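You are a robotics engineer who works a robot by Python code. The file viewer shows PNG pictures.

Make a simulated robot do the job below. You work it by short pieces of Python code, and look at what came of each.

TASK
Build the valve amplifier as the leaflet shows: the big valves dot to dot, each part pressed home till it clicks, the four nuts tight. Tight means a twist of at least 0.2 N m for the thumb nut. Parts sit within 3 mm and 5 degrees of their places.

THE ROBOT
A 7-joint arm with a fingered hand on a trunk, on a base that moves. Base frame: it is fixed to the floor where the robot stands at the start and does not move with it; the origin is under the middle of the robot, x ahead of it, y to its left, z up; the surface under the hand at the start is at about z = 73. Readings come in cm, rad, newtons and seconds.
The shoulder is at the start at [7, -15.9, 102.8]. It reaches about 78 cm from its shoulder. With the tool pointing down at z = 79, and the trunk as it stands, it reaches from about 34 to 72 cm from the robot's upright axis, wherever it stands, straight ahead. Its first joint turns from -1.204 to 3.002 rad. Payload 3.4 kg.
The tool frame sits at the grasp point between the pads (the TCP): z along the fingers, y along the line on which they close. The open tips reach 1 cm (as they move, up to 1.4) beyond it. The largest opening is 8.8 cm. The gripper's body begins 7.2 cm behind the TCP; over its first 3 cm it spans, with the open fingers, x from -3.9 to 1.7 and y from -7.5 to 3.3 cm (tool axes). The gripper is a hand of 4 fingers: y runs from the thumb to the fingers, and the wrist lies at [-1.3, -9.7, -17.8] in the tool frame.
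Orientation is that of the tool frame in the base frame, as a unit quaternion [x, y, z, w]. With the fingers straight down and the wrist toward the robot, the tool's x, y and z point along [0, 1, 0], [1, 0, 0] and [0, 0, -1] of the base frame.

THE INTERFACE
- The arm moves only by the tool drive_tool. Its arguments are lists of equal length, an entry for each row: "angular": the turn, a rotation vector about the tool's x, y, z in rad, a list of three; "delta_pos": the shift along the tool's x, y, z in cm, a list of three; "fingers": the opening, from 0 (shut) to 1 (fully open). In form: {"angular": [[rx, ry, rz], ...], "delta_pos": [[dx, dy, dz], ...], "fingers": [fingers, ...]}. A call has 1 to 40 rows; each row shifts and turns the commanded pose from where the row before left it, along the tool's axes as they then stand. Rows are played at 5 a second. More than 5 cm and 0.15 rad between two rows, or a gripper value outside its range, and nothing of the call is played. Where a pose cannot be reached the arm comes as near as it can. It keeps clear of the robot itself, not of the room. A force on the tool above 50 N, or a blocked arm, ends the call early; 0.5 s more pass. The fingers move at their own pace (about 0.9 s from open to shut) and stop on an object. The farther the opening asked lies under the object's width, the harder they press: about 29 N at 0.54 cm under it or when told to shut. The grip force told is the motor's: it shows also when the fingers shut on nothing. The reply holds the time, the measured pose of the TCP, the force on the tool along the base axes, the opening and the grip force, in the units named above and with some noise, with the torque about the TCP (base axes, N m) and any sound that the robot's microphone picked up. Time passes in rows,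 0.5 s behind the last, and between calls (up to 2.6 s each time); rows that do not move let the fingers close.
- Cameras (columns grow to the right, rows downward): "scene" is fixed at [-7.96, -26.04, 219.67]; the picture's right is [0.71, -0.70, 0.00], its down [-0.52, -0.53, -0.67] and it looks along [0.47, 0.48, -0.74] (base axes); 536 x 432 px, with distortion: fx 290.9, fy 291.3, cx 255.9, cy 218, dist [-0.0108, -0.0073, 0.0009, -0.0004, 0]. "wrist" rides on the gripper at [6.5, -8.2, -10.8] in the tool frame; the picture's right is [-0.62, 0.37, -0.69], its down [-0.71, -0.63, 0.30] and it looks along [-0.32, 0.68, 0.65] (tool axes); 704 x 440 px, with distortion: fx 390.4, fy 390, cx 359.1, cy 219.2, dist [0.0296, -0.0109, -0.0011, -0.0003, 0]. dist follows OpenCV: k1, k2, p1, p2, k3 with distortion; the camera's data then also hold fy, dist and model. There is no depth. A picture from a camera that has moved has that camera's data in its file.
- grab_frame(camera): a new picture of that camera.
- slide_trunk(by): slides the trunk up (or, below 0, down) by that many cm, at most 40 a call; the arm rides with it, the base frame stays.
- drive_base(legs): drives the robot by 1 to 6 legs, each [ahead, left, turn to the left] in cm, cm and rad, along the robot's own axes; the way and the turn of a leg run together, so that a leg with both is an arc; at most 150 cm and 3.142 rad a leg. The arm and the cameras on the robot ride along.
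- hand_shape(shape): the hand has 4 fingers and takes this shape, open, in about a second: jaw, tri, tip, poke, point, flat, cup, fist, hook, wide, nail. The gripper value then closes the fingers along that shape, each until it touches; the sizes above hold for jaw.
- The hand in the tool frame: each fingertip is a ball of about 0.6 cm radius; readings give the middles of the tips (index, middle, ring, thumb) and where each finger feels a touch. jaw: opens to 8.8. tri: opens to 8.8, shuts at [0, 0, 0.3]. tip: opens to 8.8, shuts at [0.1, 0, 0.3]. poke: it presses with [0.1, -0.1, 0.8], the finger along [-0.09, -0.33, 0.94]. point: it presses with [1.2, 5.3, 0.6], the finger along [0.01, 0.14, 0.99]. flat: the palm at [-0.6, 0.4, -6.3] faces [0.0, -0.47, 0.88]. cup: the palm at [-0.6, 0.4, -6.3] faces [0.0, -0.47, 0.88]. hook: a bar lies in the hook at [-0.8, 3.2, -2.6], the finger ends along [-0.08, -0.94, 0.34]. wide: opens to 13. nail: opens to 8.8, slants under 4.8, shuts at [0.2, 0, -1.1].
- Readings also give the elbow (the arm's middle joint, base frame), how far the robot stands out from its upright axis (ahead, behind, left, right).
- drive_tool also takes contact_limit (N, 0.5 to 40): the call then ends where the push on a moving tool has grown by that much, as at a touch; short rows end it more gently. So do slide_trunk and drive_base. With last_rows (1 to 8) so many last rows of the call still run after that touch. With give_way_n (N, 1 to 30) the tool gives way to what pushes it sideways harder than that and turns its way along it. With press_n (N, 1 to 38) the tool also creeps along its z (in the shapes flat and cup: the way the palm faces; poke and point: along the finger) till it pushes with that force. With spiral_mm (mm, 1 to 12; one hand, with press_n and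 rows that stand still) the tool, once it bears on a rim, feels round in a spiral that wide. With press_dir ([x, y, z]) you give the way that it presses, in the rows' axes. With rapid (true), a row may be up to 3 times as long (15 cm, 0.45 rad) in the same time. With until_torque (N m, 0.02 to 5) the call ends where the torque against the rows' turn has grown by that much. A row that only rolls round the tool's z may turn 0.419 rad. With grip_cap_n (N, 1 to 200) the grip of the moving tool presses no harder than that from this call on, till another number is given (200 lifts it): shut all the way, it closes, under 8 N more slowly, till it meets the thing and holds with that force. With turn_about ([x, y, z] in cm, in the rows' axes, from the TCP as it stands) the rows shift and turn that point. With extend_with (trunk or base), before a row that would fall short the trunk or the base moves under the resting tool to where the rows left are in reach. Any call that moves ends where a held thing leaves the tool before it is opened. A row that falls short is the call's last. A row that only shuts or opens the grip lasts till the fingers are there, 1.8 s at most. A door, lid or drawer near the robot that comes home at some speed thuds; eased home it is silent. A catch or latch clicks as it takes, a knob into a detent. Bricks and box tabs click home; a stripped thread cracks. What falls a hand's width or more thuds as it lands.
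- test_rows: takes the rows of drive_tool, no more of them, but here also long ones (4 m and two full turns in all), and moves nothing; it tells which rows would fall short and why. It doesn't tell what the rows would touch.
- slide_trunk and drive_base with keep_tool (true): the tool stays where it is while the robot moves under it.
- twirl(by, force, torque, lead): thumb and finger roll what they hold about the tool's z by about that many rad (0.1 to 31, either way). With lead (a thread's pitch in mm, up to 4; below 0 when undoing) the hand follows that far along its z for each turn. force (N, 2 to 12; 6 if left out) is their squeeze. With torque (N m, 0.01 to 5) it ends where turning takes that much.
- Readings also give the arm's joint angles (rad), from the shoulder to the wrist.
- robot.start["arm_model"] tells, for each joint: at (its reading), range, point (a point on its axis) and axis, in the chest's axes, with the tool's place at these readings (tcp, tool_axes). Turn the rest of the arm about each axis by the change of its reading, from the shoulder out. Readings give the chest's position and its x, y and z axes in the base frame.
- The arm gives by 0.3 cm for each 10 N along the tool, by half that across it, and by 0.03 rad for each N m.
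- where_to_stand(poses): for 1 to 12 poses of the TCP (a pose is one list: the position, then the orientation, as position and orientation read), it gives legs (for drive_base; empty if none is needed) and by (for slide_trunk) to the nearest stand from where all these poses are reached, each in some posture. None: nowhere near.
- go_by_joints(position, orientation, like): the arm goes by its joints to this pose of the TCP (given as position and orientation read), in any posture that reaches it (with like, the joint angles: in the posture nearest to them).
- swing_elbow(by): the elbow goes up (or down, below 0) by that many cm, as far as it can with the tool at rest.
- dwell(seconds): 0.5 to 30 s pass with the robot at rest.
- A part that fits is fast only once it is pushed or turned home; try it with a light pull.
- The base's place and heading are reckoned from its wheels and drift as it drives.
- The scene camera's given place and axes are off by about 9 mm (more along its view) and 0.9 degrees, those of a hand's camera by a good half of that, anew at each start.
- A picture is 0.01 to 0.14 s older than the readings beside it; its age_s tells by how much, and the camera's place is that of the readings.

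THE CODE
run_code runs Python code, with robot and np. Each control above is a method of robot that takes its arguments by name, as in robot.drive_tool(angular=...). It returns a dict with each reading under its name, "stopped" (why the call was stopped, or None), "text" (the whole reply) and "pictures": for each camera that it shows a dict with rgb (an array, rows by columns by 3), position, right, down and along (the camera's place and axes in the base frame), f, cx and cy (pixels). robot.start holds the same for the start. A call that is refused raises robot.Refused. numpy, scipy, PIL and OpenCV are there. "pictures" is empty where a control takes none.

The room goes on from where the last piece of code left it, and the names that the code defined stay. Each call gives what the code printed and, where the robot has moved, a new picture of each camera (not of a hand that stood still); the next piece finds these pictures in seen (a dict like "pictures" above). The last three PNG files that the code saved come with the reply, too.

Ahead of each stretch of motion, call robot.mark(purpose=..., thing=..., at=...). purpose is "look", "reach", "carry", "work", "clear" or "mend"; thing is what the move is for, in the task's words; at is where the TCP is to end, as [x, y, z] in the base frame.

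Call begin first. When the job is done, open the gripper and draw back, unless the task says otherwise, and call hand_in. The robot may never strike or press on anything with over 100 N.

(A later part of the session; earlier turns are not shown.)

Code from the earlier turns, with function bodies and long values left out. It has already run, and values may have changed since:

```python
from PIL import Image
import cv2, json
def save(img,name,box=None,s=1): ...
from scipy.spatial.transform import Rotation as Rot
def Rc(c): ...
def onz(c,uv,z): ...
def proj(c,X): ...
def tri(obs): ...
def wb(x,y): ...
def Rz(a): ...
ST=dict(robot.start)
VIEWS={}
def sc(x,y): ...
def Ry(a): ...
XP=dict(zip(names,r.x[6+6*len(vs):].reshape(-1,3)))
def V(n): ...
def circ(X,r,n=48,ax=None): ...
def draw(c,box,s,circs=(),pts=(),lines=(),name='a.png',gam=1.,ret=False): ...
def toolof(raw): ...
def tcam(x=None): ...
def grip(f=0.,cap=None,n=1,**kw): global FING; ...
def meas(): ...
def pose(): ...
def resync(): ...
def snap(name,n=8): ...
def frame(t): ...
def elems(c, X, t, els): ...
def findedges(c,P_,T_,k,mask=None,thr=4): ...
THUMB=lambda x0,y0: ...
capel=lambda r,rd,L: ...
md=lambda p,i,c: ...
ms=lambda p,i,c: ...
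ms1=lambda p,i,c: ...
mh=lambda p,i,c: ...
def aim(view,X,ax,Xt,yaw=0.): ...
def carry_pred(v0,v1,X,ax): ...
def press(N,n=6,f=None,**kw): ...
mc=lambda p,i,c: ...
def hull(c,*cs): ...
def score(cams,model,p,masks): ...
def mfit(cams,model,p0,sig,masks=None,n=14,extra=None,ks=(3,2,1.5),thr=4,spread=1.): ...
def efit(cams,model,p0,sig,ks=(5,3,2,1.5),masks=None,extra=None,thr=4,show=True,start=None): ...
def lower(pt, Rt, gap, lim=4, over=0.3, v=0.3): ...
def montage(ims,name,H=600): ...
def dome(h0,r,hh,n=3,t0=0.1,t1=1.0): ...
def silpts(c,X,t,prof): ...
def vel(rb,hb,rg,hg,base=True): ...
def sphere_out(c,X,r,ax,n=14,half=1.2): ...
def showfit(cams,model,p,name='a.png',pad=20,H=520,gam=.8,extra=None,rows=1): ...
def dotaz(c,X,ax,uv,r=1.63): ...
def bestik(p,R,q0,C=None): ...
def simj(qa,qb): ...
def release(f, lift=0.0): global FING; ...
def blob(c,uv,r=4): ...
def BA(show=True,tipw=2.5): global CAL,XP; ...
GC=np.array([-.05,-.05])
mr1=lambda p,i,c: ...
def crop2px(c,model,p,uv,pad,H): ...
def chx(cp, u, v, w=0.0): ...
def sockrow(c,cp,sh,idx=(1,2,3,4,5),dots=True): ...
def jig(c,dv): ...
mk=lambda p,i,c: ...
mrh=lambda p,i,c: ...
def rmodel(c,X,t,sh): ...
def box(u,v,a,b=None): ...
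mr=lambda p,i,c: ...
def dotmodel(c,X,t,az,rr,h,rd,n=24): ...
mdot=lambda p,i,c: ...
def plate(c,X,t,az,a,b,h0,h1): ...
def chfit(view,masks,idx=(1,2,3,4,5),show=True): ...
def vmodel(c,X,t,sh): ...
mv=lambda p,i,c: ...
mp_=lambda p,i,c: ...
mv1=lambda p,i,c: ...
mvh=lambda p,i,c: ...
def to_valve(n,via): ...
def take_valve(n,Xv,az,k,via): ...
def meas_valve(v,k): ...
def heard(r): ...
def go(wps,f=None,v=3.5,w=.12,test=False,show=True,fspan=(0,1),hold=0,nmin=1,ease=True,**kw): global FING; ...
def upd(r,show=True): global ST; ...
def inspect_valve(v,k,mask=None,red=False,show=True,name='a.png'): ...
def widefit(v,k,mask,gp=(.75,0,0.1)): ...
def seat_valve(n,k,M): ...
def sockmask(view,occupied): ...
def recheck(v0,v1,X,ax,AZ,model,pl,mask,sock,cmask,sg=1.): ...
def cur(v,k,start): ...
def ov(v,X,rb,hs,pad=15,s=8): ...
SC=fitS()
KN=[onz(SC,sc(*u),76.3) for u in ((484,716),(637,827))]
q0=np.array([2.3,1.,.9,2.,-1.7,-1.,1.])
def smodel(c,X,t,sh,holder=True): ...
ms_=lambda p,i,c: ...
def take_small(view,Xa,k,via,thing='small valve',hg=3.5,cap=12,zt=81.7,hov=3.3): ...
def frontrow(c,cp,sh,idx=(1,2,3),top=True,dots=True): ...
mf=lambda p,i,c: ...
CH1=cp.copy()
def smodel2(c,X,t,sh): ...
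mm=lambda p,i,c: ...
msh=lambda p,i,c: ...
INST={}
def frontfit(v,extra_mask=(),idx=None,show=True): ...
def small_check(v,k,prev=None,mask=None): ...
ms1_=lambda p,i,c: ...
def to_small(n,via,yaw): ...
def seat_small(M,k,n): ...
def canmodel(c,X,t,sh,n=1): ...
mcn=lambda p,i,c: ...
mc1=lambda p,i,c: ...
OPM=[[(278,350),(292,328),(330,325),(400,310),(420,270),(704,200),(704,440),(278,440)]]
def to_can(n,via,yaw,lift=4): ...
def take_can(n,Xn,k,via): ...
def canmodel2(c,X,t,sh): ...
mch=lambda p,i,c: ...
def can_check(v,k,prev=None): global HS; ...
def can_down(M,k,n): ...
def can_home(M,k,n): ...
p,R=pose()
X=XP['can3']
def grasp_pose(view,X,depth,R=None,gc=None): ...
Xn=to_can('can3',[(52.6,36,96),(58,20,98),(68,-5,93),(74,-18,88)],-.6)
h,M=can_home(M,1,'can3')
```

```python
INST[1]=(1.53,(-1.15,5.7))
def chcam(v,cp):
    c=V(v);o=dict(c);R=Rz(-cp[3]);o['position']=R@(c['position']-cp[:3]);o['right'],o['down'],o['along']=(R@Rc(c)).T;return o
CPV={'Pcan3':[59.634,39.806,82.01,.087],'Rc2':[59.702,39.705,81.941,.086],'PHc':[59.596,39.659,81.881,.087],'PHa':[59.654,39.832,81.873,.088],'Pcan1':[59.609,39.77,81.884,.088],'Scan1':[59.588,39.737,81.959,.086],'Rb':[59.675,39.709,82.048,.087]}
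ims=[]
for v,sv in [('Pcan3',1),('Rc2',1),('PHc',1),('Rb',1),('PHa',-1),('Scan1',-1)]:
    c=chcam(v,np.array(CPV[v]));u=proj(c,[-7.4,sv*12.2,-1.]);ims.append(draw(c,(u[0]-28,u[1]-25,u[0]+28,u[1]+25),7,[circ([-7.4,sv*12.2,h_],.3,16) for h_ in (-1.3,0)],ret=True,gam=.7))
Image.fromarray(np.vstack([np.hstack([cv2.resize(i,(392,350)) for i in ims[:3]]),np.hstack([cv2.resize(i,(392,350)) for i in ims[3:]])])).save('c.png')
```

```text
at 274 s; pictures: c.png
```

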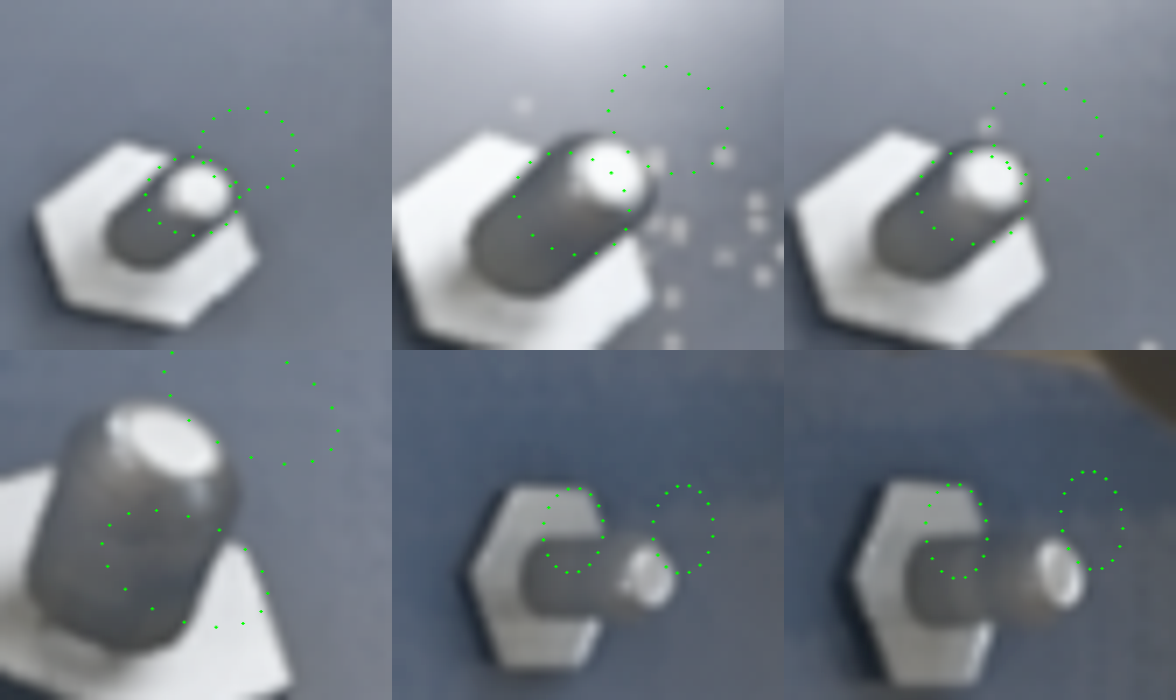

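View /workdir/runs/start0/c.png

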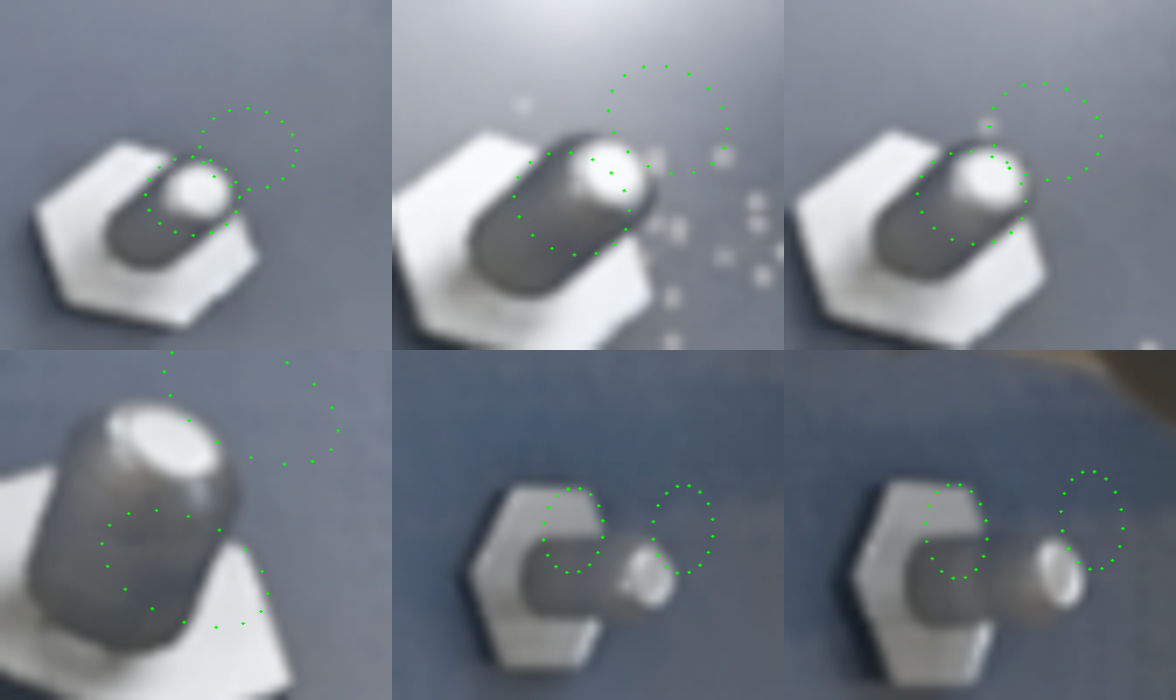

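```python
def spmodel(c,cp,sv,sh,top=True):
    u,v,wt,wn,rs,rt,rh,a0=sh;X=chx(cp,u,sv*v,wn)
    els=[('c',0,rs,(-1.2,1.2),8)]+([('c',wt-wn,rt,'full',12),('s',.15,rs,wt-wn-.35,rs,4)] if top else [])
    P_,T_=elems(c,X,(0,0),els);P_=list(P_);T_=list(T_);o=c['position']-X;o[2]=0;o/=np.linalg.norm(o)
    for k in range(6):
        a=[cp[3]+a0+k*np.pi/3,cp[3]+a0+(k+1)*np.pi/3];A,B=[X+rh*np.array([np.cos(t),np.sin(t),0]) for t in a]
        for s in (.2,.4,.6,.8): P_.append(A+s*(B-A));T_.append((B-A)/rh)
    return np.array(P_),np.array(T_)
its=[('Pcan3',1),('Rc2',1),('PHc',1),('Rb',1),('PHa',-1),('Scan1',-1)];cams=[V(v) for v,s in its]
msp=lambda p,i,c:spmodel(c,np.array(CPV[its[i][0]]),its[i][1],p)
psp=mfit(cams,msp,[-7.8,12.2,0.,-1.3,.3,.19,.82,0.],[.1,.08,.1,.08,.02,.02,.05,.25],n=6,thr=2);showfit(cams,msp,psp,'c.png',pad=8,H=300,rows=2);SP=psp.copy()
robot.mark(purpose='clear',thing='screening can',at=[51.8,44.7,91])
release(.48)
p,R=pose();X=KN[0]
wp=[(p+[0,0,4],R),((51,41,95),Ry(.1)),((50,22,96),Ry(.45)),((44,7,90),Ry(.75)),((X[0],X[1],80.5),Ry(.8))]
print(go(wp,test=True), go(wp+[((X[0],X[1],75.2),Ry(.8))],test=True))
```

```text
scores [43.44 43.43 43.43 43.43 43.43 43.43]
fit [-7.799, 12.181, -0.085, -1.31, 0.285, 0.167, 0.706, -0.003] sd [0.004, 0.002, 0.008, 0.007, 0.002, 0.003, 0.002, 0.013] n [52, 51, 52, 46, 51, 50] med px 0.23
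t=275.7 p=[51.91, 44.6, 85.74] F=[0.1, 0.2, -0.1] T=[-0.01, -0.03, -0.02] w=4.2 g=0.0
   > mean force: [-0.11, 0.37, 0.0]
True True
at 276 s; pictures: scene, wrist, c.png
```

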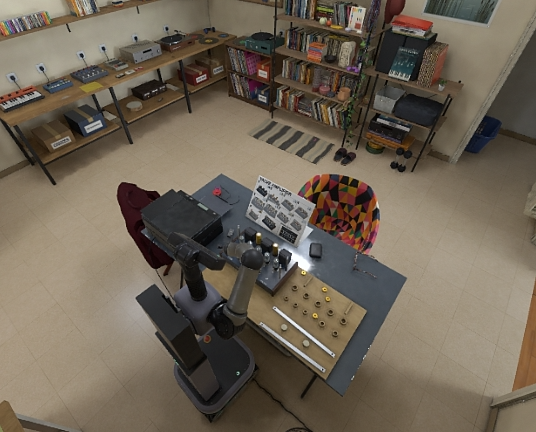

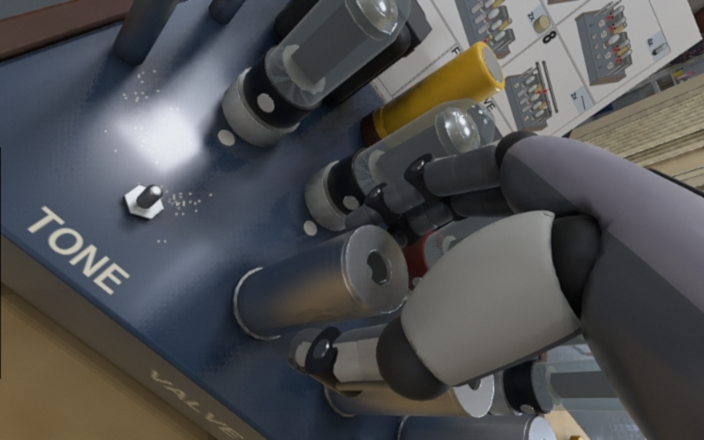

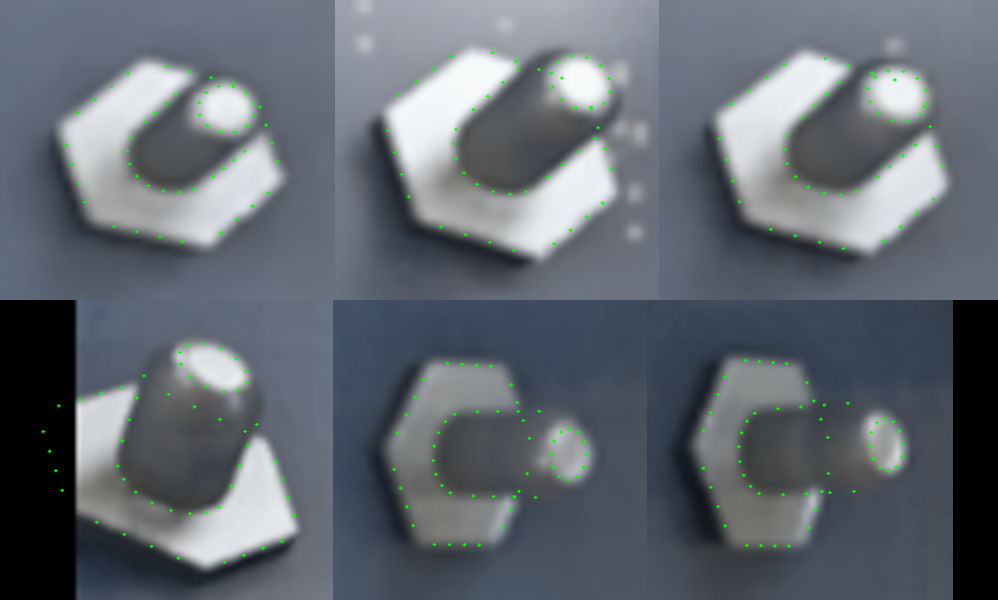

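```python
robot.mark(purpose='reach',thing='knob',at=[X[0],X[1],75.3])
go(wp,f=.6,v=3.8,fspan=(.4,.85),hold=1);snap('Hk1');save(VIEWS['Hk1']['rgb'],'a.png',(130,220,380,400),5)
```

```text
t=280.1 p=[40.61, 3.38, 80.28] F=[-1.0, 0.9, -0.6] T=[0.0, 0.0, 0.0] w=5.18 g=0.0
   err [-0.27 -0.13 -0.22] [-0.24 -0.28  0.01] q [2.405, 2.335, 0.892, 2.398, -1.606, -1.407, -0.571]
at 280 s; pictures: scene, wrist, a.png
```

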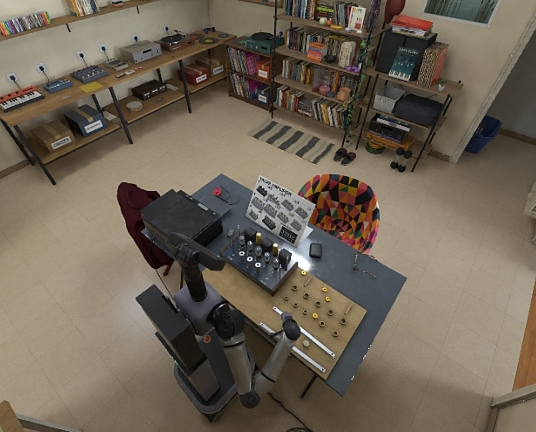

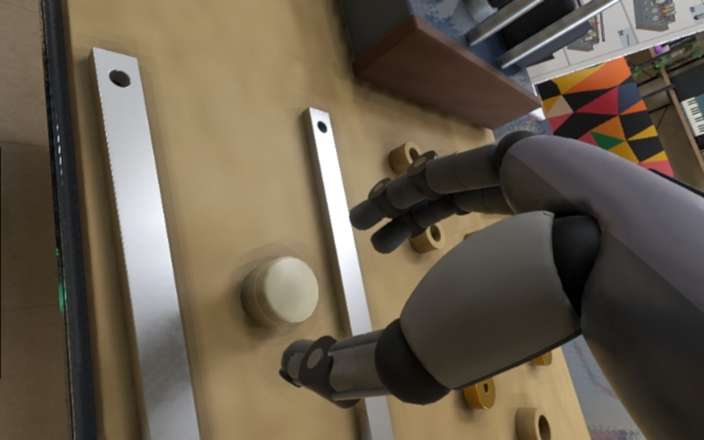

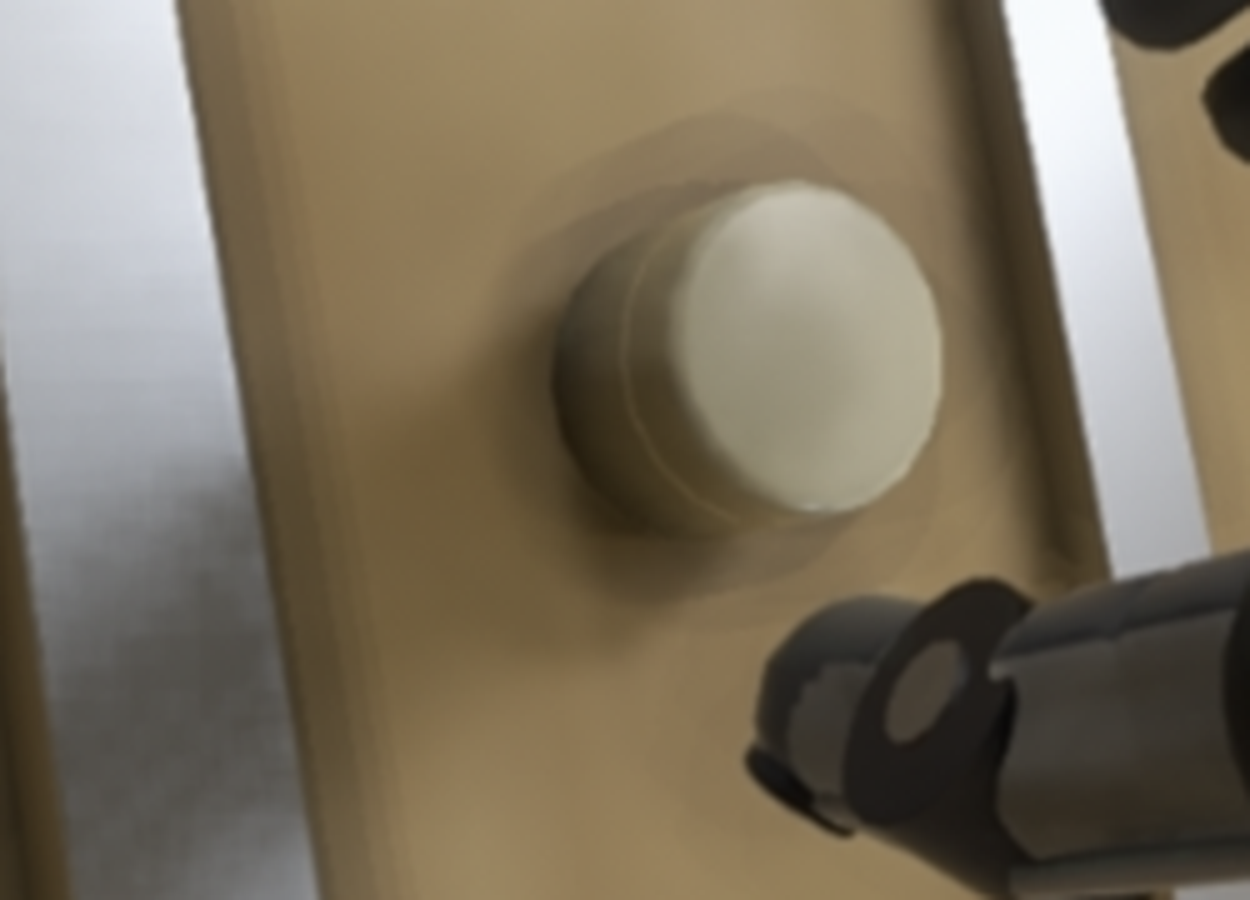

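```python
c=V('Hk1');ZT=74.02
def knmodel(c,X,t,sh):
    r,H,rt,hl=sh
    return elems(c,X,t,[('c',0,r,(-1.3,1.3),18),('s',.3,r,H-.4,r,5),('c',H,rt,(1.3,2*np.pi-1.3),24),('c',hl,r,(-1.2,1.2),12)])
X0=onz(c,(291.5,289),76.1);print(X0)
mk_=lambda p,i,c:knmodel(c,[p[0],p[1],ZT],(0,0),p[2:6])
pkn=mfit([c],mk_,[X0[0],X0[1],1.5,2.1,1.45,1.2],[.1,.1,.05,.15,.05,.15],n=6,thr=1.5,masks=[OPM]);showfit([c],mk_,pkn,pad=14,H=500)
print(tri([(c,blob(c,(322,127),8)),(V('W0'),wb(234,677)),(SC,sc(421,583))]),tri([(c,blob(c,(120,78),13)),(SC,sc(331,695))]))
save(c['rgb'],'b.png',(70,30,350,160),5)
```

```text
[41.07  3.94 76.1 ]
scores [5.26 5.26 5.26 5.26 5.26 5.26]
fit [41.229, 3.998, 1.513, 1.923, 1.481, 1.14] sd [0.014, 0.005, 0.008, 0.024, 0.009, 0.02] n [64] med px 0.22
(array([45.55, 13.8 , 74.99]), [array([1. , 1.3]), array([-0.3,  0.2]), array([-0.1, -0. ])]) (array([34.55, 12.49, 75.61]), [array([0.7, 0.1]), array([-0.,  0.])])
at 280 s; pictures: a.png, b.png
```

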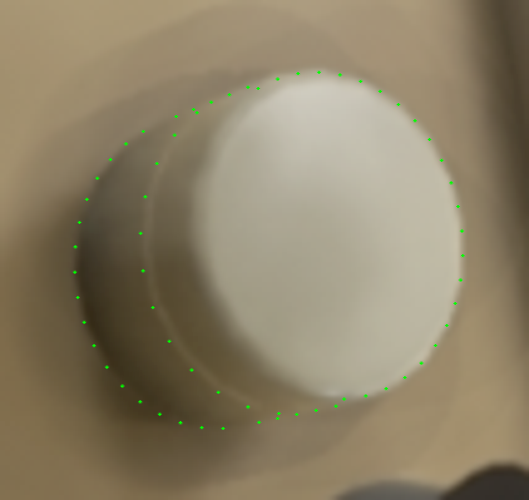

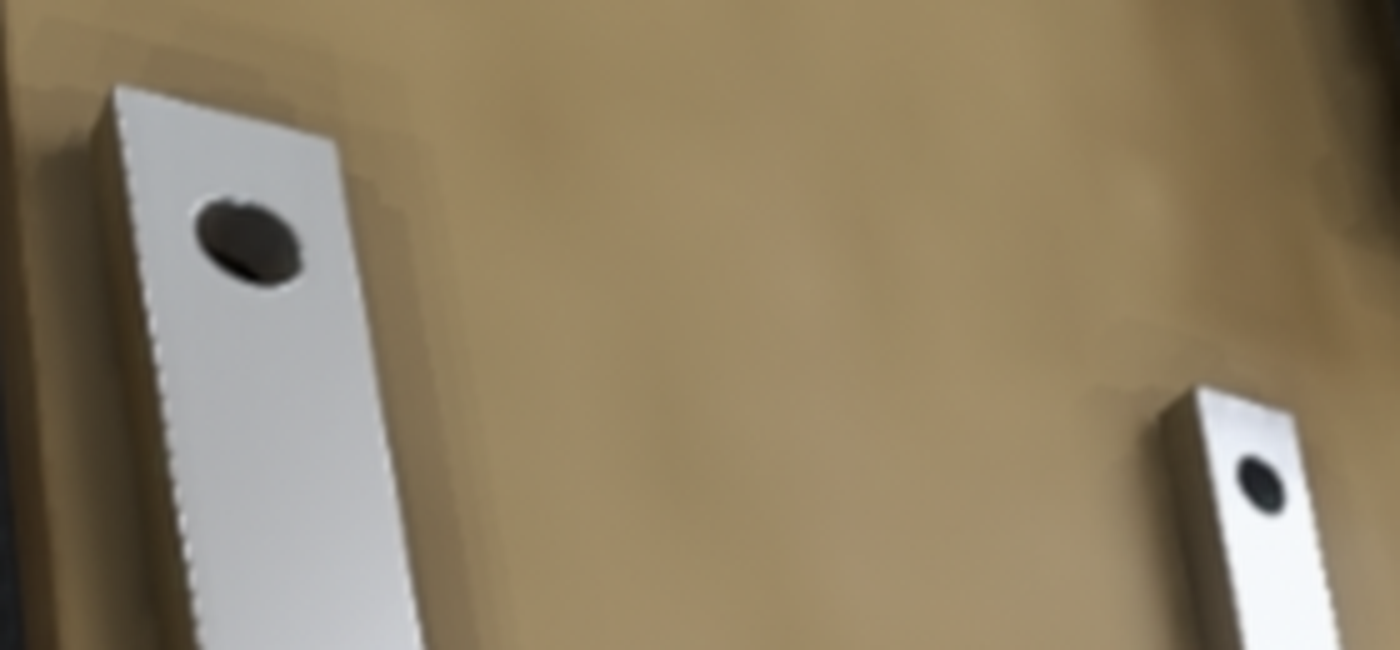

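```python
SHK=pkn[2:6].copy()
def take_knob(n,Xk,sv,via):
    pt,Rt=grasp_pose('H'+n,np.r_[Xk[:2],ZT+1.42],0,gc=np.array([-.03,-.1]))
    go([(pt+[0,0,2.8],Rt),(pt+[0,0,.6],Rt),(pt,Rt)],v=1.4,w=.1,hold=1);r=grip(0,18);snap('g'+n)
    assert r['width']>1.2
    p,R=pose();y0=np.arctan2(R[1,1],R[0,1]);y1=.09;S=chx(CH1,SP[0],sv*SP[1],SP[2])
    wp=[(p+[0,0,2.5],R),(p+[.5,.5,9],R)]+[(q,Ry(y0+(y1-y0)*(i+1)/len(via))) for i,q in enumerate(via)]+[((S[0],S[1],90),Ry(y1)),((S[0],S[1],S[2]+3.8),Ry(y1))]
    assert go(wp,test=True)
    robot.mark(purpose='carry',thing='knob',at=[S[0],S[1],S[2]+.2])
    go(wp,v=3.6,hold=1);snap('P'+n)
take_knob('k1',pkn,1,[(47,14,93),(50.5,26,96),(50.6,46,94.5)])
save(VIEWS['Pk1']['rgb'],'a.png',(170,200,430,380),5)
```

```text
t=281.6 p=[41.39, 4.11, 75.76] F=[0.2, 0.1, 0.7] T=[0.03, -0.01, 0.0] w=5.18 g=0.0
   err [-0.08  0.1   0.03] [-0.24 -0.28  0.01] q [2.335, 2.311, 0.747, 2.353, -1.7, -1.23, -0.618]
t=283.9 p=[41.39, 4.12, 75.74] F=[-0.2, -0.4, -0.7] T=[0.0, 0.0, -0.01] w=1.99 g=18.0
   > mean force: [0.11, -0.1, 0.08]
   > touch: [[0.72, 1.12, 0.23], [-0.6, 1.29, 0.21], -, [0.03, -1.49, 0.12]]
   tips [[0.67, 1.54, 0.39], [-0.7, 1.49, 0.3], [-2.07, -0.57, -5.23], [-0.02, -1.88, 0.18]]
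t=289.2 p=[50.82, 51.07, 85.57] F=[0.7, -0.2, -0.1] T=[-0.02, -0.01, 0.01] w=2.04 g=12.9
   > touch: [[0.72, 1.21, 0.26], [-0.76, 1.18, 0.21], -, [0.14, -1.56, 0.12]]
   err [ 0.01 -0.21 -0.02] [-0.08  0.08 -0.05] q [2.265, -0.229, 1.103, 1.73, -1.62, -1.045, 1.897]
at 289 s; pictures: scene, wrist, a.png
```

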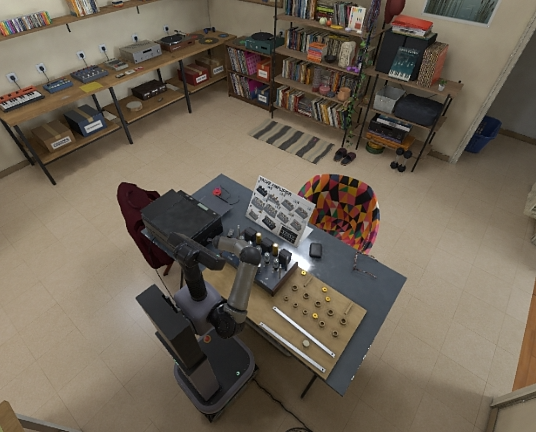

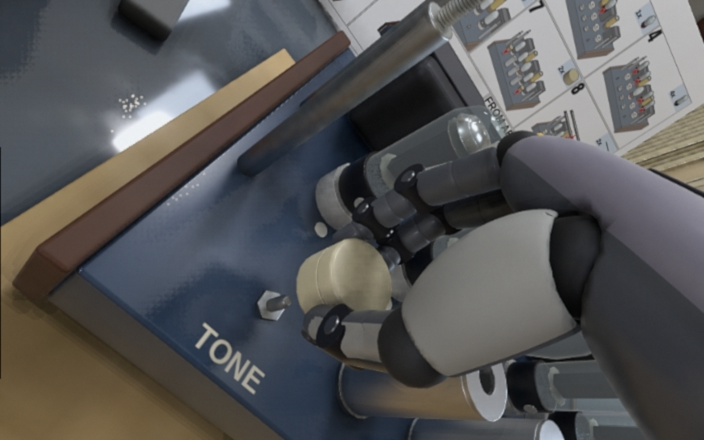

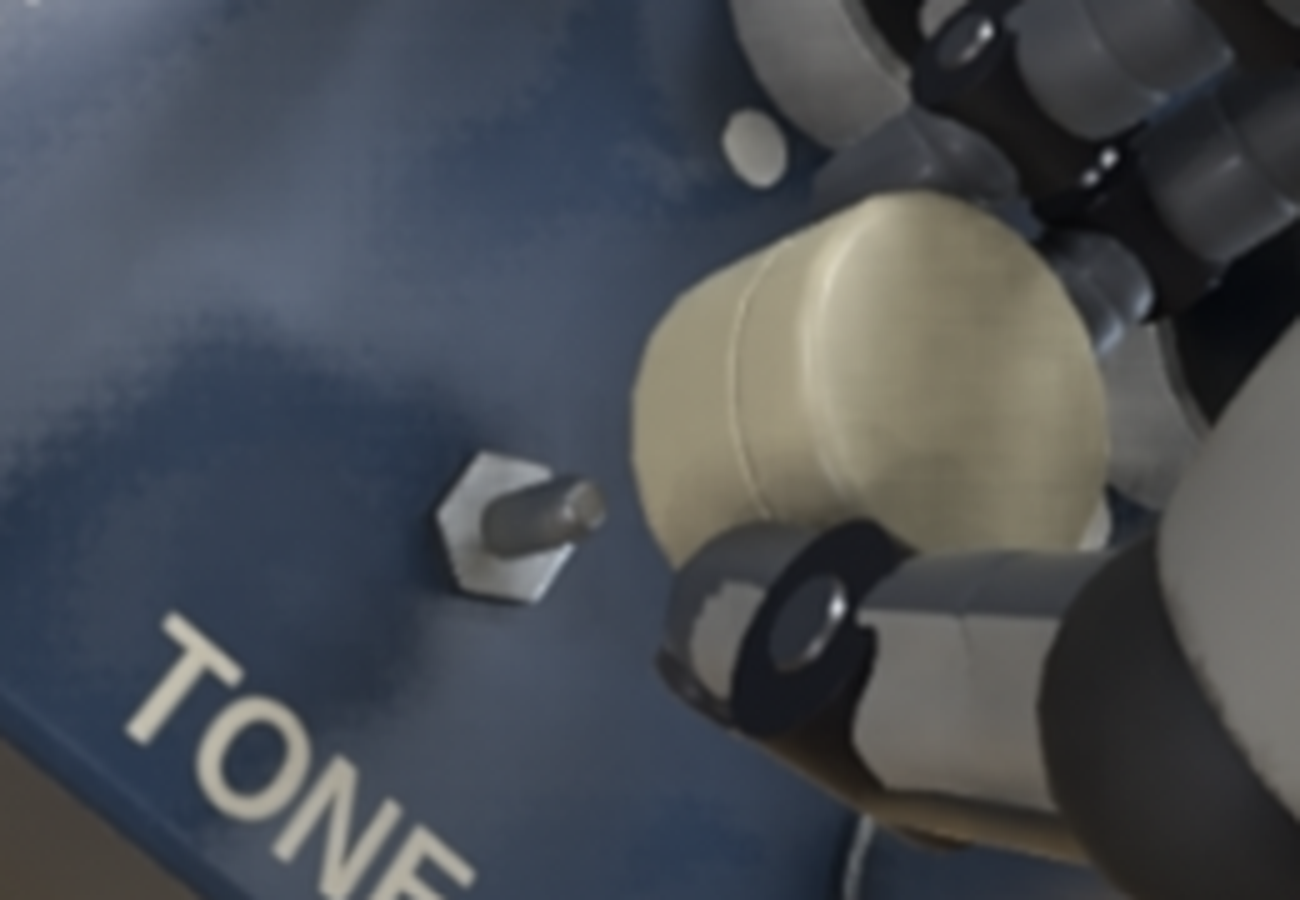

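```python
import inspect
print(np.round(SP,3).tolist())
c=V('Pk1');save(c['rgb'],'a.png',(200,170,470,380),4);save(c['rgb'],'b.png',None,1.5)
print(toolof(VIEWS['Pk1']), VIEWS['Pk1']['cmd'])
```

```text
[-7.799, 12.181, -0.085, -1.31, 0.285, 0.167, 0.706, -0.003]
(array([50.8 , 51.21, 85.69]), array([[-0.09,  1.  ,  0.  ],
       [ 1.  ,  0.09, -0.  ],
       [-0.  ,  0.  , -1.  ]])) (array([50.81, 51.28, 85.59]), array([[-0.09,  1.  ,  0.  ],
       [ 1.  ,  0.09,  0.  ],
       [ 0.  ,  0.  , -1.  ]]))
at 289 s; pictures: a.png, b.png
```

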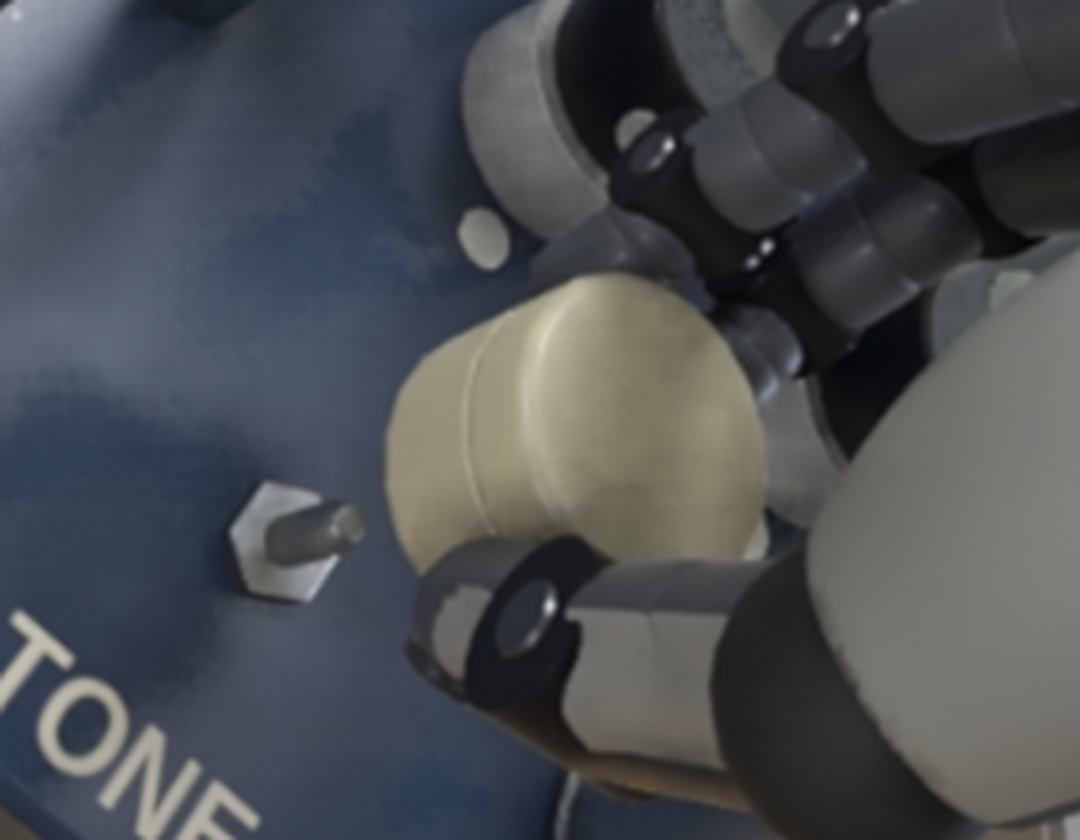

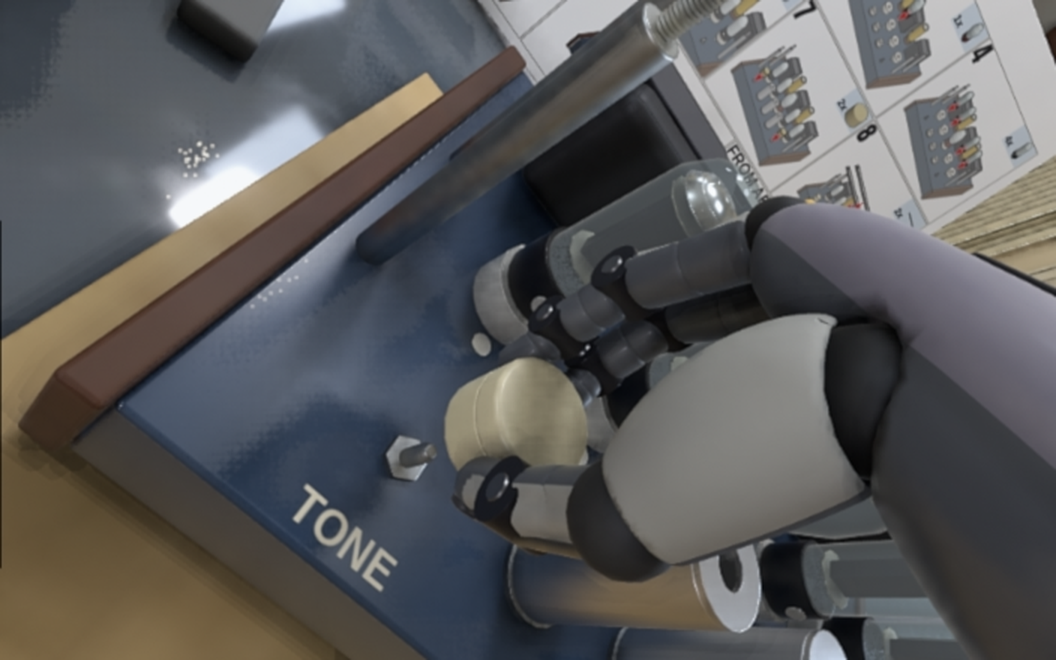

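```python
c=V('Pk1');tp,tR=toolof(VIEWS['Pk1'])
TMK=[np.array([[300,332],[303,313],[312,303],[345,302],[352,308],[400,307],[420,280],[470,260],[470,380],[300,380]],float)]
X0=tp+np.array([-.1,0,-1.55])
km=lambda p,i,c:knmodel(c,p[:3],p[3:5],SHK)
pk=mfit([c],km,np.r_[X0,0,0],[.3,.3,.2,.04,.04],masks=[TMK])
print('knob in tool',tR.T@(pk[:3]-tp))
sm=lambda p,i,c:spmodel(c,np.r_[p,CH1[3]],1,SP)
ps=mfit([c],sm,CH1[:3],[.15,.15,.1])
print('spindle',chx(np.r_[ps,CH1[3]],SP[0],SP[1],SP[2]),chx(CH1,SP[0],SP[1],SP[2]))
draw(c,(240,210,420,340),6,[km(pk,0,c)[0],sm(ps,0,c)[0]],name='a.png')
```

```text
scores [6.63 6.63 6.63 6.63 6.62 6.61]
fit [50.881, 51.05, 84.377, 0.006, 0.065] sd [0.034, 0.015, 0.031, 0.01, 0.007] n [42] med px 0.17
knob in tool [-0.17  0.06  1.31]
scores [6.68 6.68 6.68 6.68 6.68 6.68]
fit [59.593, 39.726, 81.906] sd [0.031, 0.019, 0.054] n [51] med px 0.27
spindle [50.75 51.17 81.82] [50.81 51.28 81.79]
at 289 s; pictures: a.png
```

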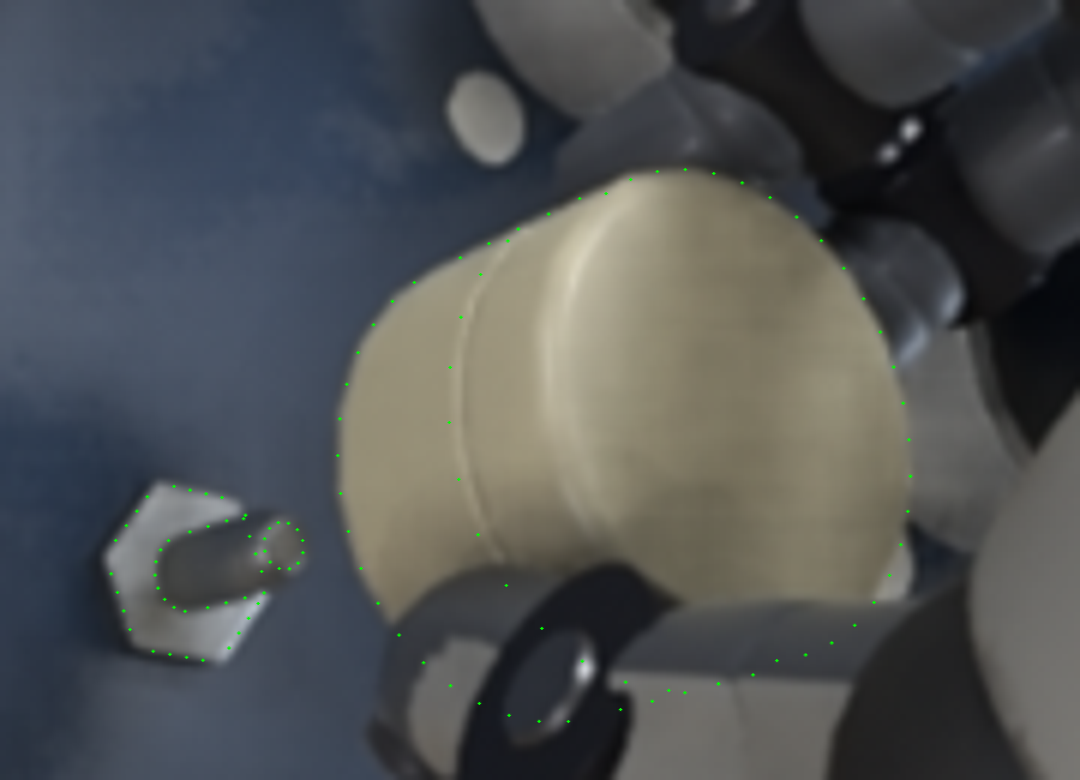

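```python
cg=V('gk1');tg,Rg=toolof(VIEWS['gk1'])
pg=mfit([cg],km,np.r_[tg+[-.1,0,-1.55],0,0],[.3,.3,.2,.04,.04],masks=[TMK])
print('knob in tool at grasp',Rg.T@(pg[:3]-tg),tg, Rg.T@frame(pg[3:5])[:,2], tR.T@frame(pk[3:5])[:,2])
a=draw(cg,(270,220,410,330),5,[km(pg,0,cg)[0]],ret=True);b=draw(c,(270,220,410,330),5,[km(pk,0,c)[0]],ret=True)
Image.fromarray(np.hstack([a,b])).save('a.png')
pk0=mfit([c],km,np.r_[X0,0,0],[.3,.3,.2,.005,.005],masks=[TMK])
print(tR.T@(pk0[:3]-tp))
```

```text
scores [5.75 5.75 5.75 5.75 5.75 5.75]
fit [41.541, 4.059, 74.24, -0.012, 0.053] sd [0.032, 0.015, 0.028, 0.008, 0.01] n [40] med px 0.18
knob in tool at grasp [-0.12  0.01  1.35] [41.44  4.14 75.59] [ 0.04  0.03 -1.  ] [ 0.06  0.01 -1.  ]
scores [6.54 6.53 6.51 6.51 6.51 6.51]
fit [50.858, 51.107, 84.411, 0.002, 0.001] sd [0.029, 0.013, 0.03, 0.003, 0.003] n [40] med px 0.33
[-0.11  0.04  1.28]
at 289 s; pictures: a.png
```

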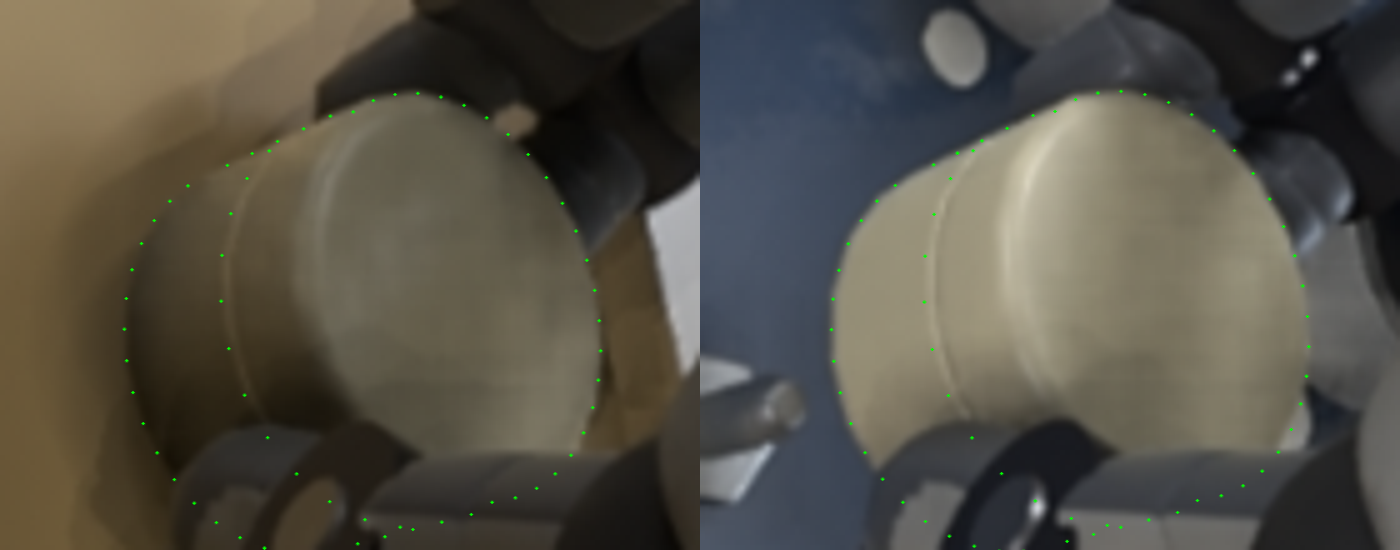

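```python
S=chx(np.r_[ps,CH1[3]],SP[0],SP[1],SP[2])
Xb=np.array([50.872,51.065,84.38]);ax=frame([0.004,0.05])[:,2]
pt,Rt=aim('Pk1',Xb,ax,S+[0,0,.4])
print(pt,Rot.from_matrix(Rt@pose()[1].T).as_rotvec())
robot.mark(purpose='work',thing='knob',at=(pt-[0,0,1.6]).tolist())
go([(pt+[0,0,.5],Rt),(pt,Rt)],v=.8,w=.03,hold=1);snap('Qk1')
c=V('Qk1');X1,a1=carry_pred('Pk1','Qk1',Xb,ax)
pk=mfit([c],km,np.r_[X1,0,0],[.1,.1,.1,.03,.03],masks=[TMK]);print(X1)
save(c['rgb'],'b.png',(200,170,470,380),4)
```

```text
[50.69 51.33 83.43] [ 0.05 -0.   -0.  ]
t=290.6 p=[50.78, 51.34, 83.35] F=[0.5, -0.6, -0.8] T=[0.03, -0.01, 0.02] w=2.04 g=12.3
   > touch: [[0.75, 1.27, 0.33], [-0.67, 1.21, 0.26], -, [0.12, -1.53, 0.09]]
   err [ 0.09  0.01 -0.08] [-0.26  0.02 -0.05] q [2.227, -0.236, 1.068, 1.765, -1.716, -0.998, 2.009]
scores [7.09 7.09 7.09 7.08 7.08 7.08]
fit [50.763, 51.307, 82.172, 0.002, 0.019] sd [0.027, 0.012, 0.024, 0.01, 0.007] n [41] med px 0.17
[50.78 51.32 82.15]
at 291 s; pictures: scene, wrist, b.png
```

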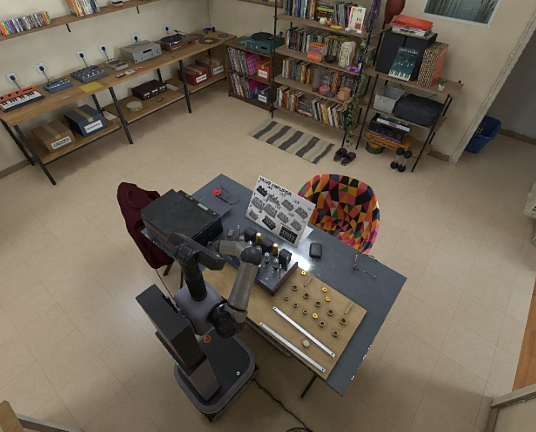

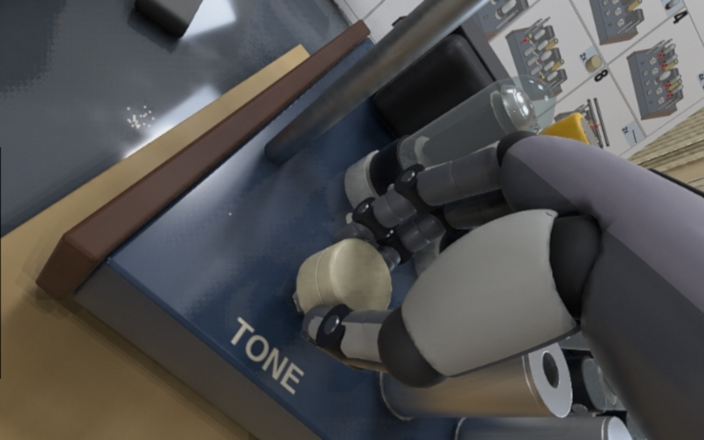

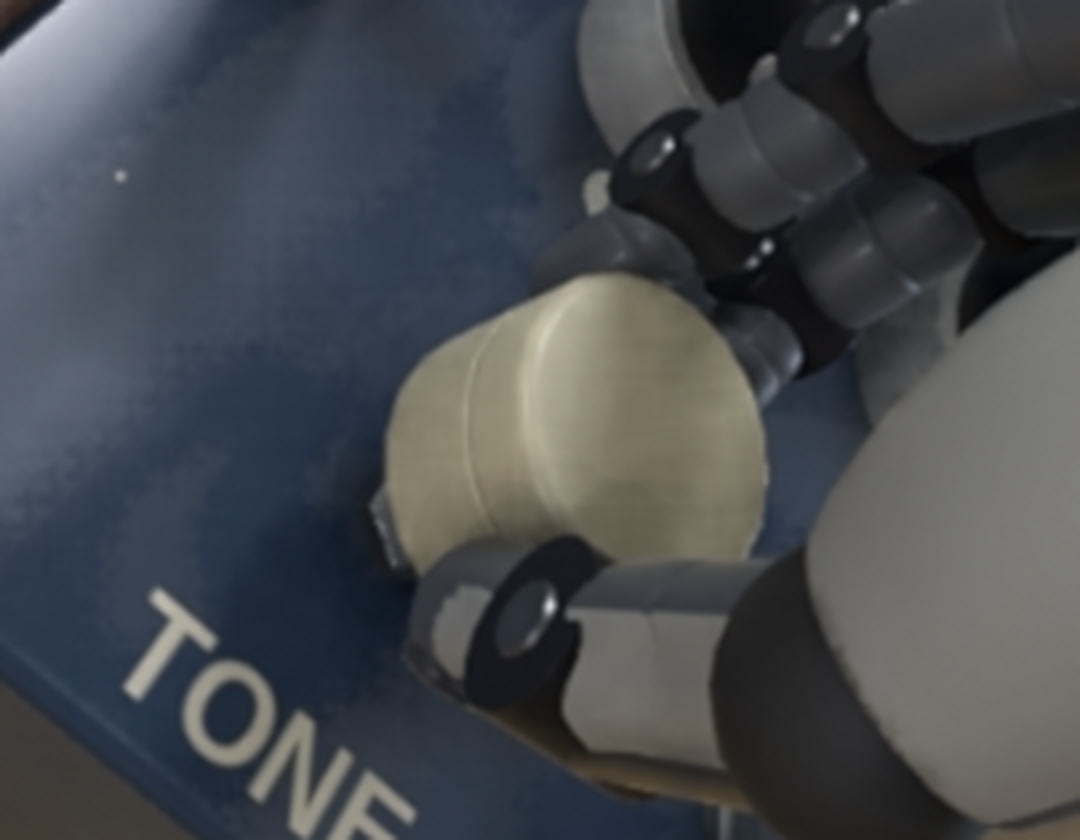

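```python
def ortho(c,x0,y0,x1,y1,z,s=40):
    xs=np.arange(x0,x1,1/s);ys=np.arange(y0,y1,1/s);G=np.array(np.meshgrid(xs,ys)).reshape(2,-1).T
    u=proj(c,np.c_[G,np.full(len(G),z)]).astype(np.float32).reshape(len(ys),len(xs),2)
    return cv2.remap(c['rgb'],u[...,0],u[...,1],cv2.INTER_CUBIC)
def reg(v0,v1,bx,z,s=40,mask=None):
    a,b=[cv2.cvtColor(ortho(V(v),*bx,z,s),cv2.COLOR_RGB2GRAY).astype(np.float32) for v in (v0,v1)]
    hp=lambda i:cv2.GaussianBlur(i,(0,0),1.5)-cv2.GaussianBlur(i,(0,0),10)
    M=np.eye(2,3,dtype=np.float32)
    cc,M=cv2.findTransformECC(hp(a),hp(b),M,cv2.MOTION_AFFINE,(3,200,1e-6),mask,1)
    m=np.array([a.shape[1]/2,a.shape[0]/2,1]);print('cc',round(cc,3),np.round(M[:,:2],3).tolist())
    return (M@m-m[:2])/s
zp=CH1[2]-1.59+.03
a=ortho(V('Pk1'),45,48,53,58,zp);b=ortho(V('Qk1'),45,48,53,58,zp);Image.fromarray(np.hstack([a,b])).resize((1280,800)).save('a.png')
print(onz(V('Qk1'),[243,330],zp),onz(V('Qk1'),[295,385],zp))
```

```text
[48.11 52.39 80.31] [48.07 49.44 80.31]
at 291 s; pictures: a.png
```

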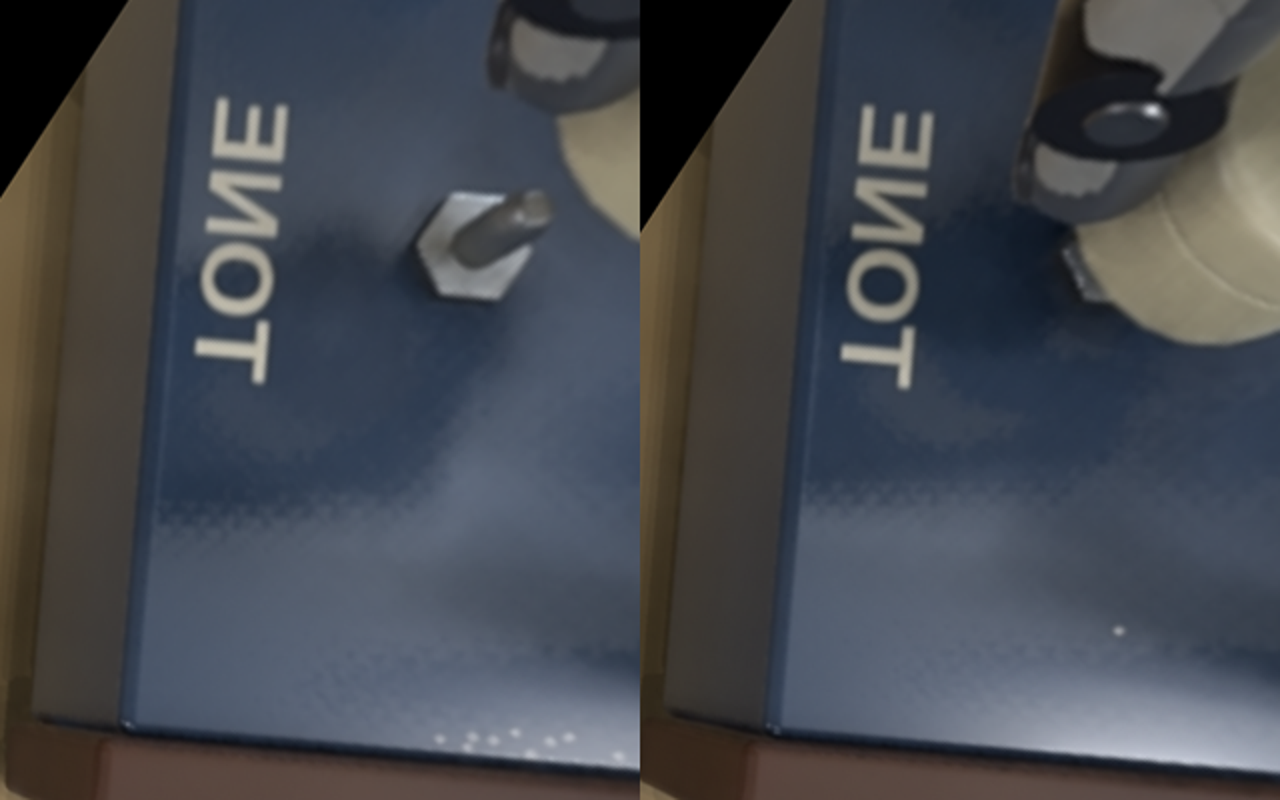

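```python
d=reg('Pk1','Qk1',(46.2,48.5,49.3,54),zp);print(d)
S2=S+np.r_[d,0];print(S2,pk[:3],S2-pk[:3])
```

```text
cc 0.984 [[0.9909999966621399, -0.0020000000949949026], [-0.00800000037997961, 0.9909999966621399]]
[0.07 0.08]
[50.83 51.26 81.82] [50.76 51.31 82.17] [ 0.06 -0.05 -0.35]
at 291 s; pictures: none, as the robot has not moved
```

```python
pt,Rt=pose();pt=pt+[.04,-.05,-.1]
rem=lower(pt,Rt,.25+1.2,lim=4,over=.2,v=.3);print(ST['text'])
```

```text
t=292.6 p=[50.74, 51.06, 81.97] F=[1.7, 1.7, -0.9] T=[0.02, -0.05, -0.04] w=1.95 g=18.2
   > touch: [[0.71, 1.34, 0.26], [-0.63, 1.33, 0.33], -, [-0.03, -1.46, 0.13]]
   > heard: snap
   > stopped in row 6: the force on the tool changed by as much as was asked
   err [ 0.01 -0.22  0.29] [-0.25 -0.13 -0.22] q [2.21, -0.257, 1.037, 1.768, -1.749, -0.979, 2.051]
   (resynced)
   left to seat 0.17
clock: 292.6
position: [50.74, 51.06, 81.97]
orientation: [0.676, 0.737, 0.019, -0.013]
contact_force: [1.7, 1.7, -0.9]
wrist_torque: [0.02, -0.05, -0.04]
width: 1.95
grasp_force: 18.2
shape: tri
fingertips: [[0.83, 1.5, 0.25], [-0.84, 1.52, 0.37], [-2.17, -0.37, -5.48], [-0.03, -1.78, 0.2]]
touch: [[0.71, 1.34, 0.26], [-0.63, 1.33, 0.33], -, [-0.03, -1.46, 0.13]]
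joint angles: [2.21, -0.257, 1.037, 1.768, -1.749, -0.979, 2.051]
elbow: [39.83, 24.81, 117.1]
joints allow a turn about the tool's z of: [0.175, -1.047]
trunk travel left (down, up): [-64.7, 19.3]
robot x, y, heading: [10.55, 30.86, 0.003]
stands out: [45.2, 25.1, 27.0, 25.9]
chest position: [10.64, 30.85, 102.32]
chest axes: [[1.0, 0.0062, -0.0009], [-0.0062, 1.0, -0.0004], [0.0009, 0.0004, 1.0]]
heard: snap
stopped in row 6: the force on the tool changed by as much as was asked; the commanded pose now lies on the row's line, as far along as the tool got
at 293 s; pictures: scene, wrist
```

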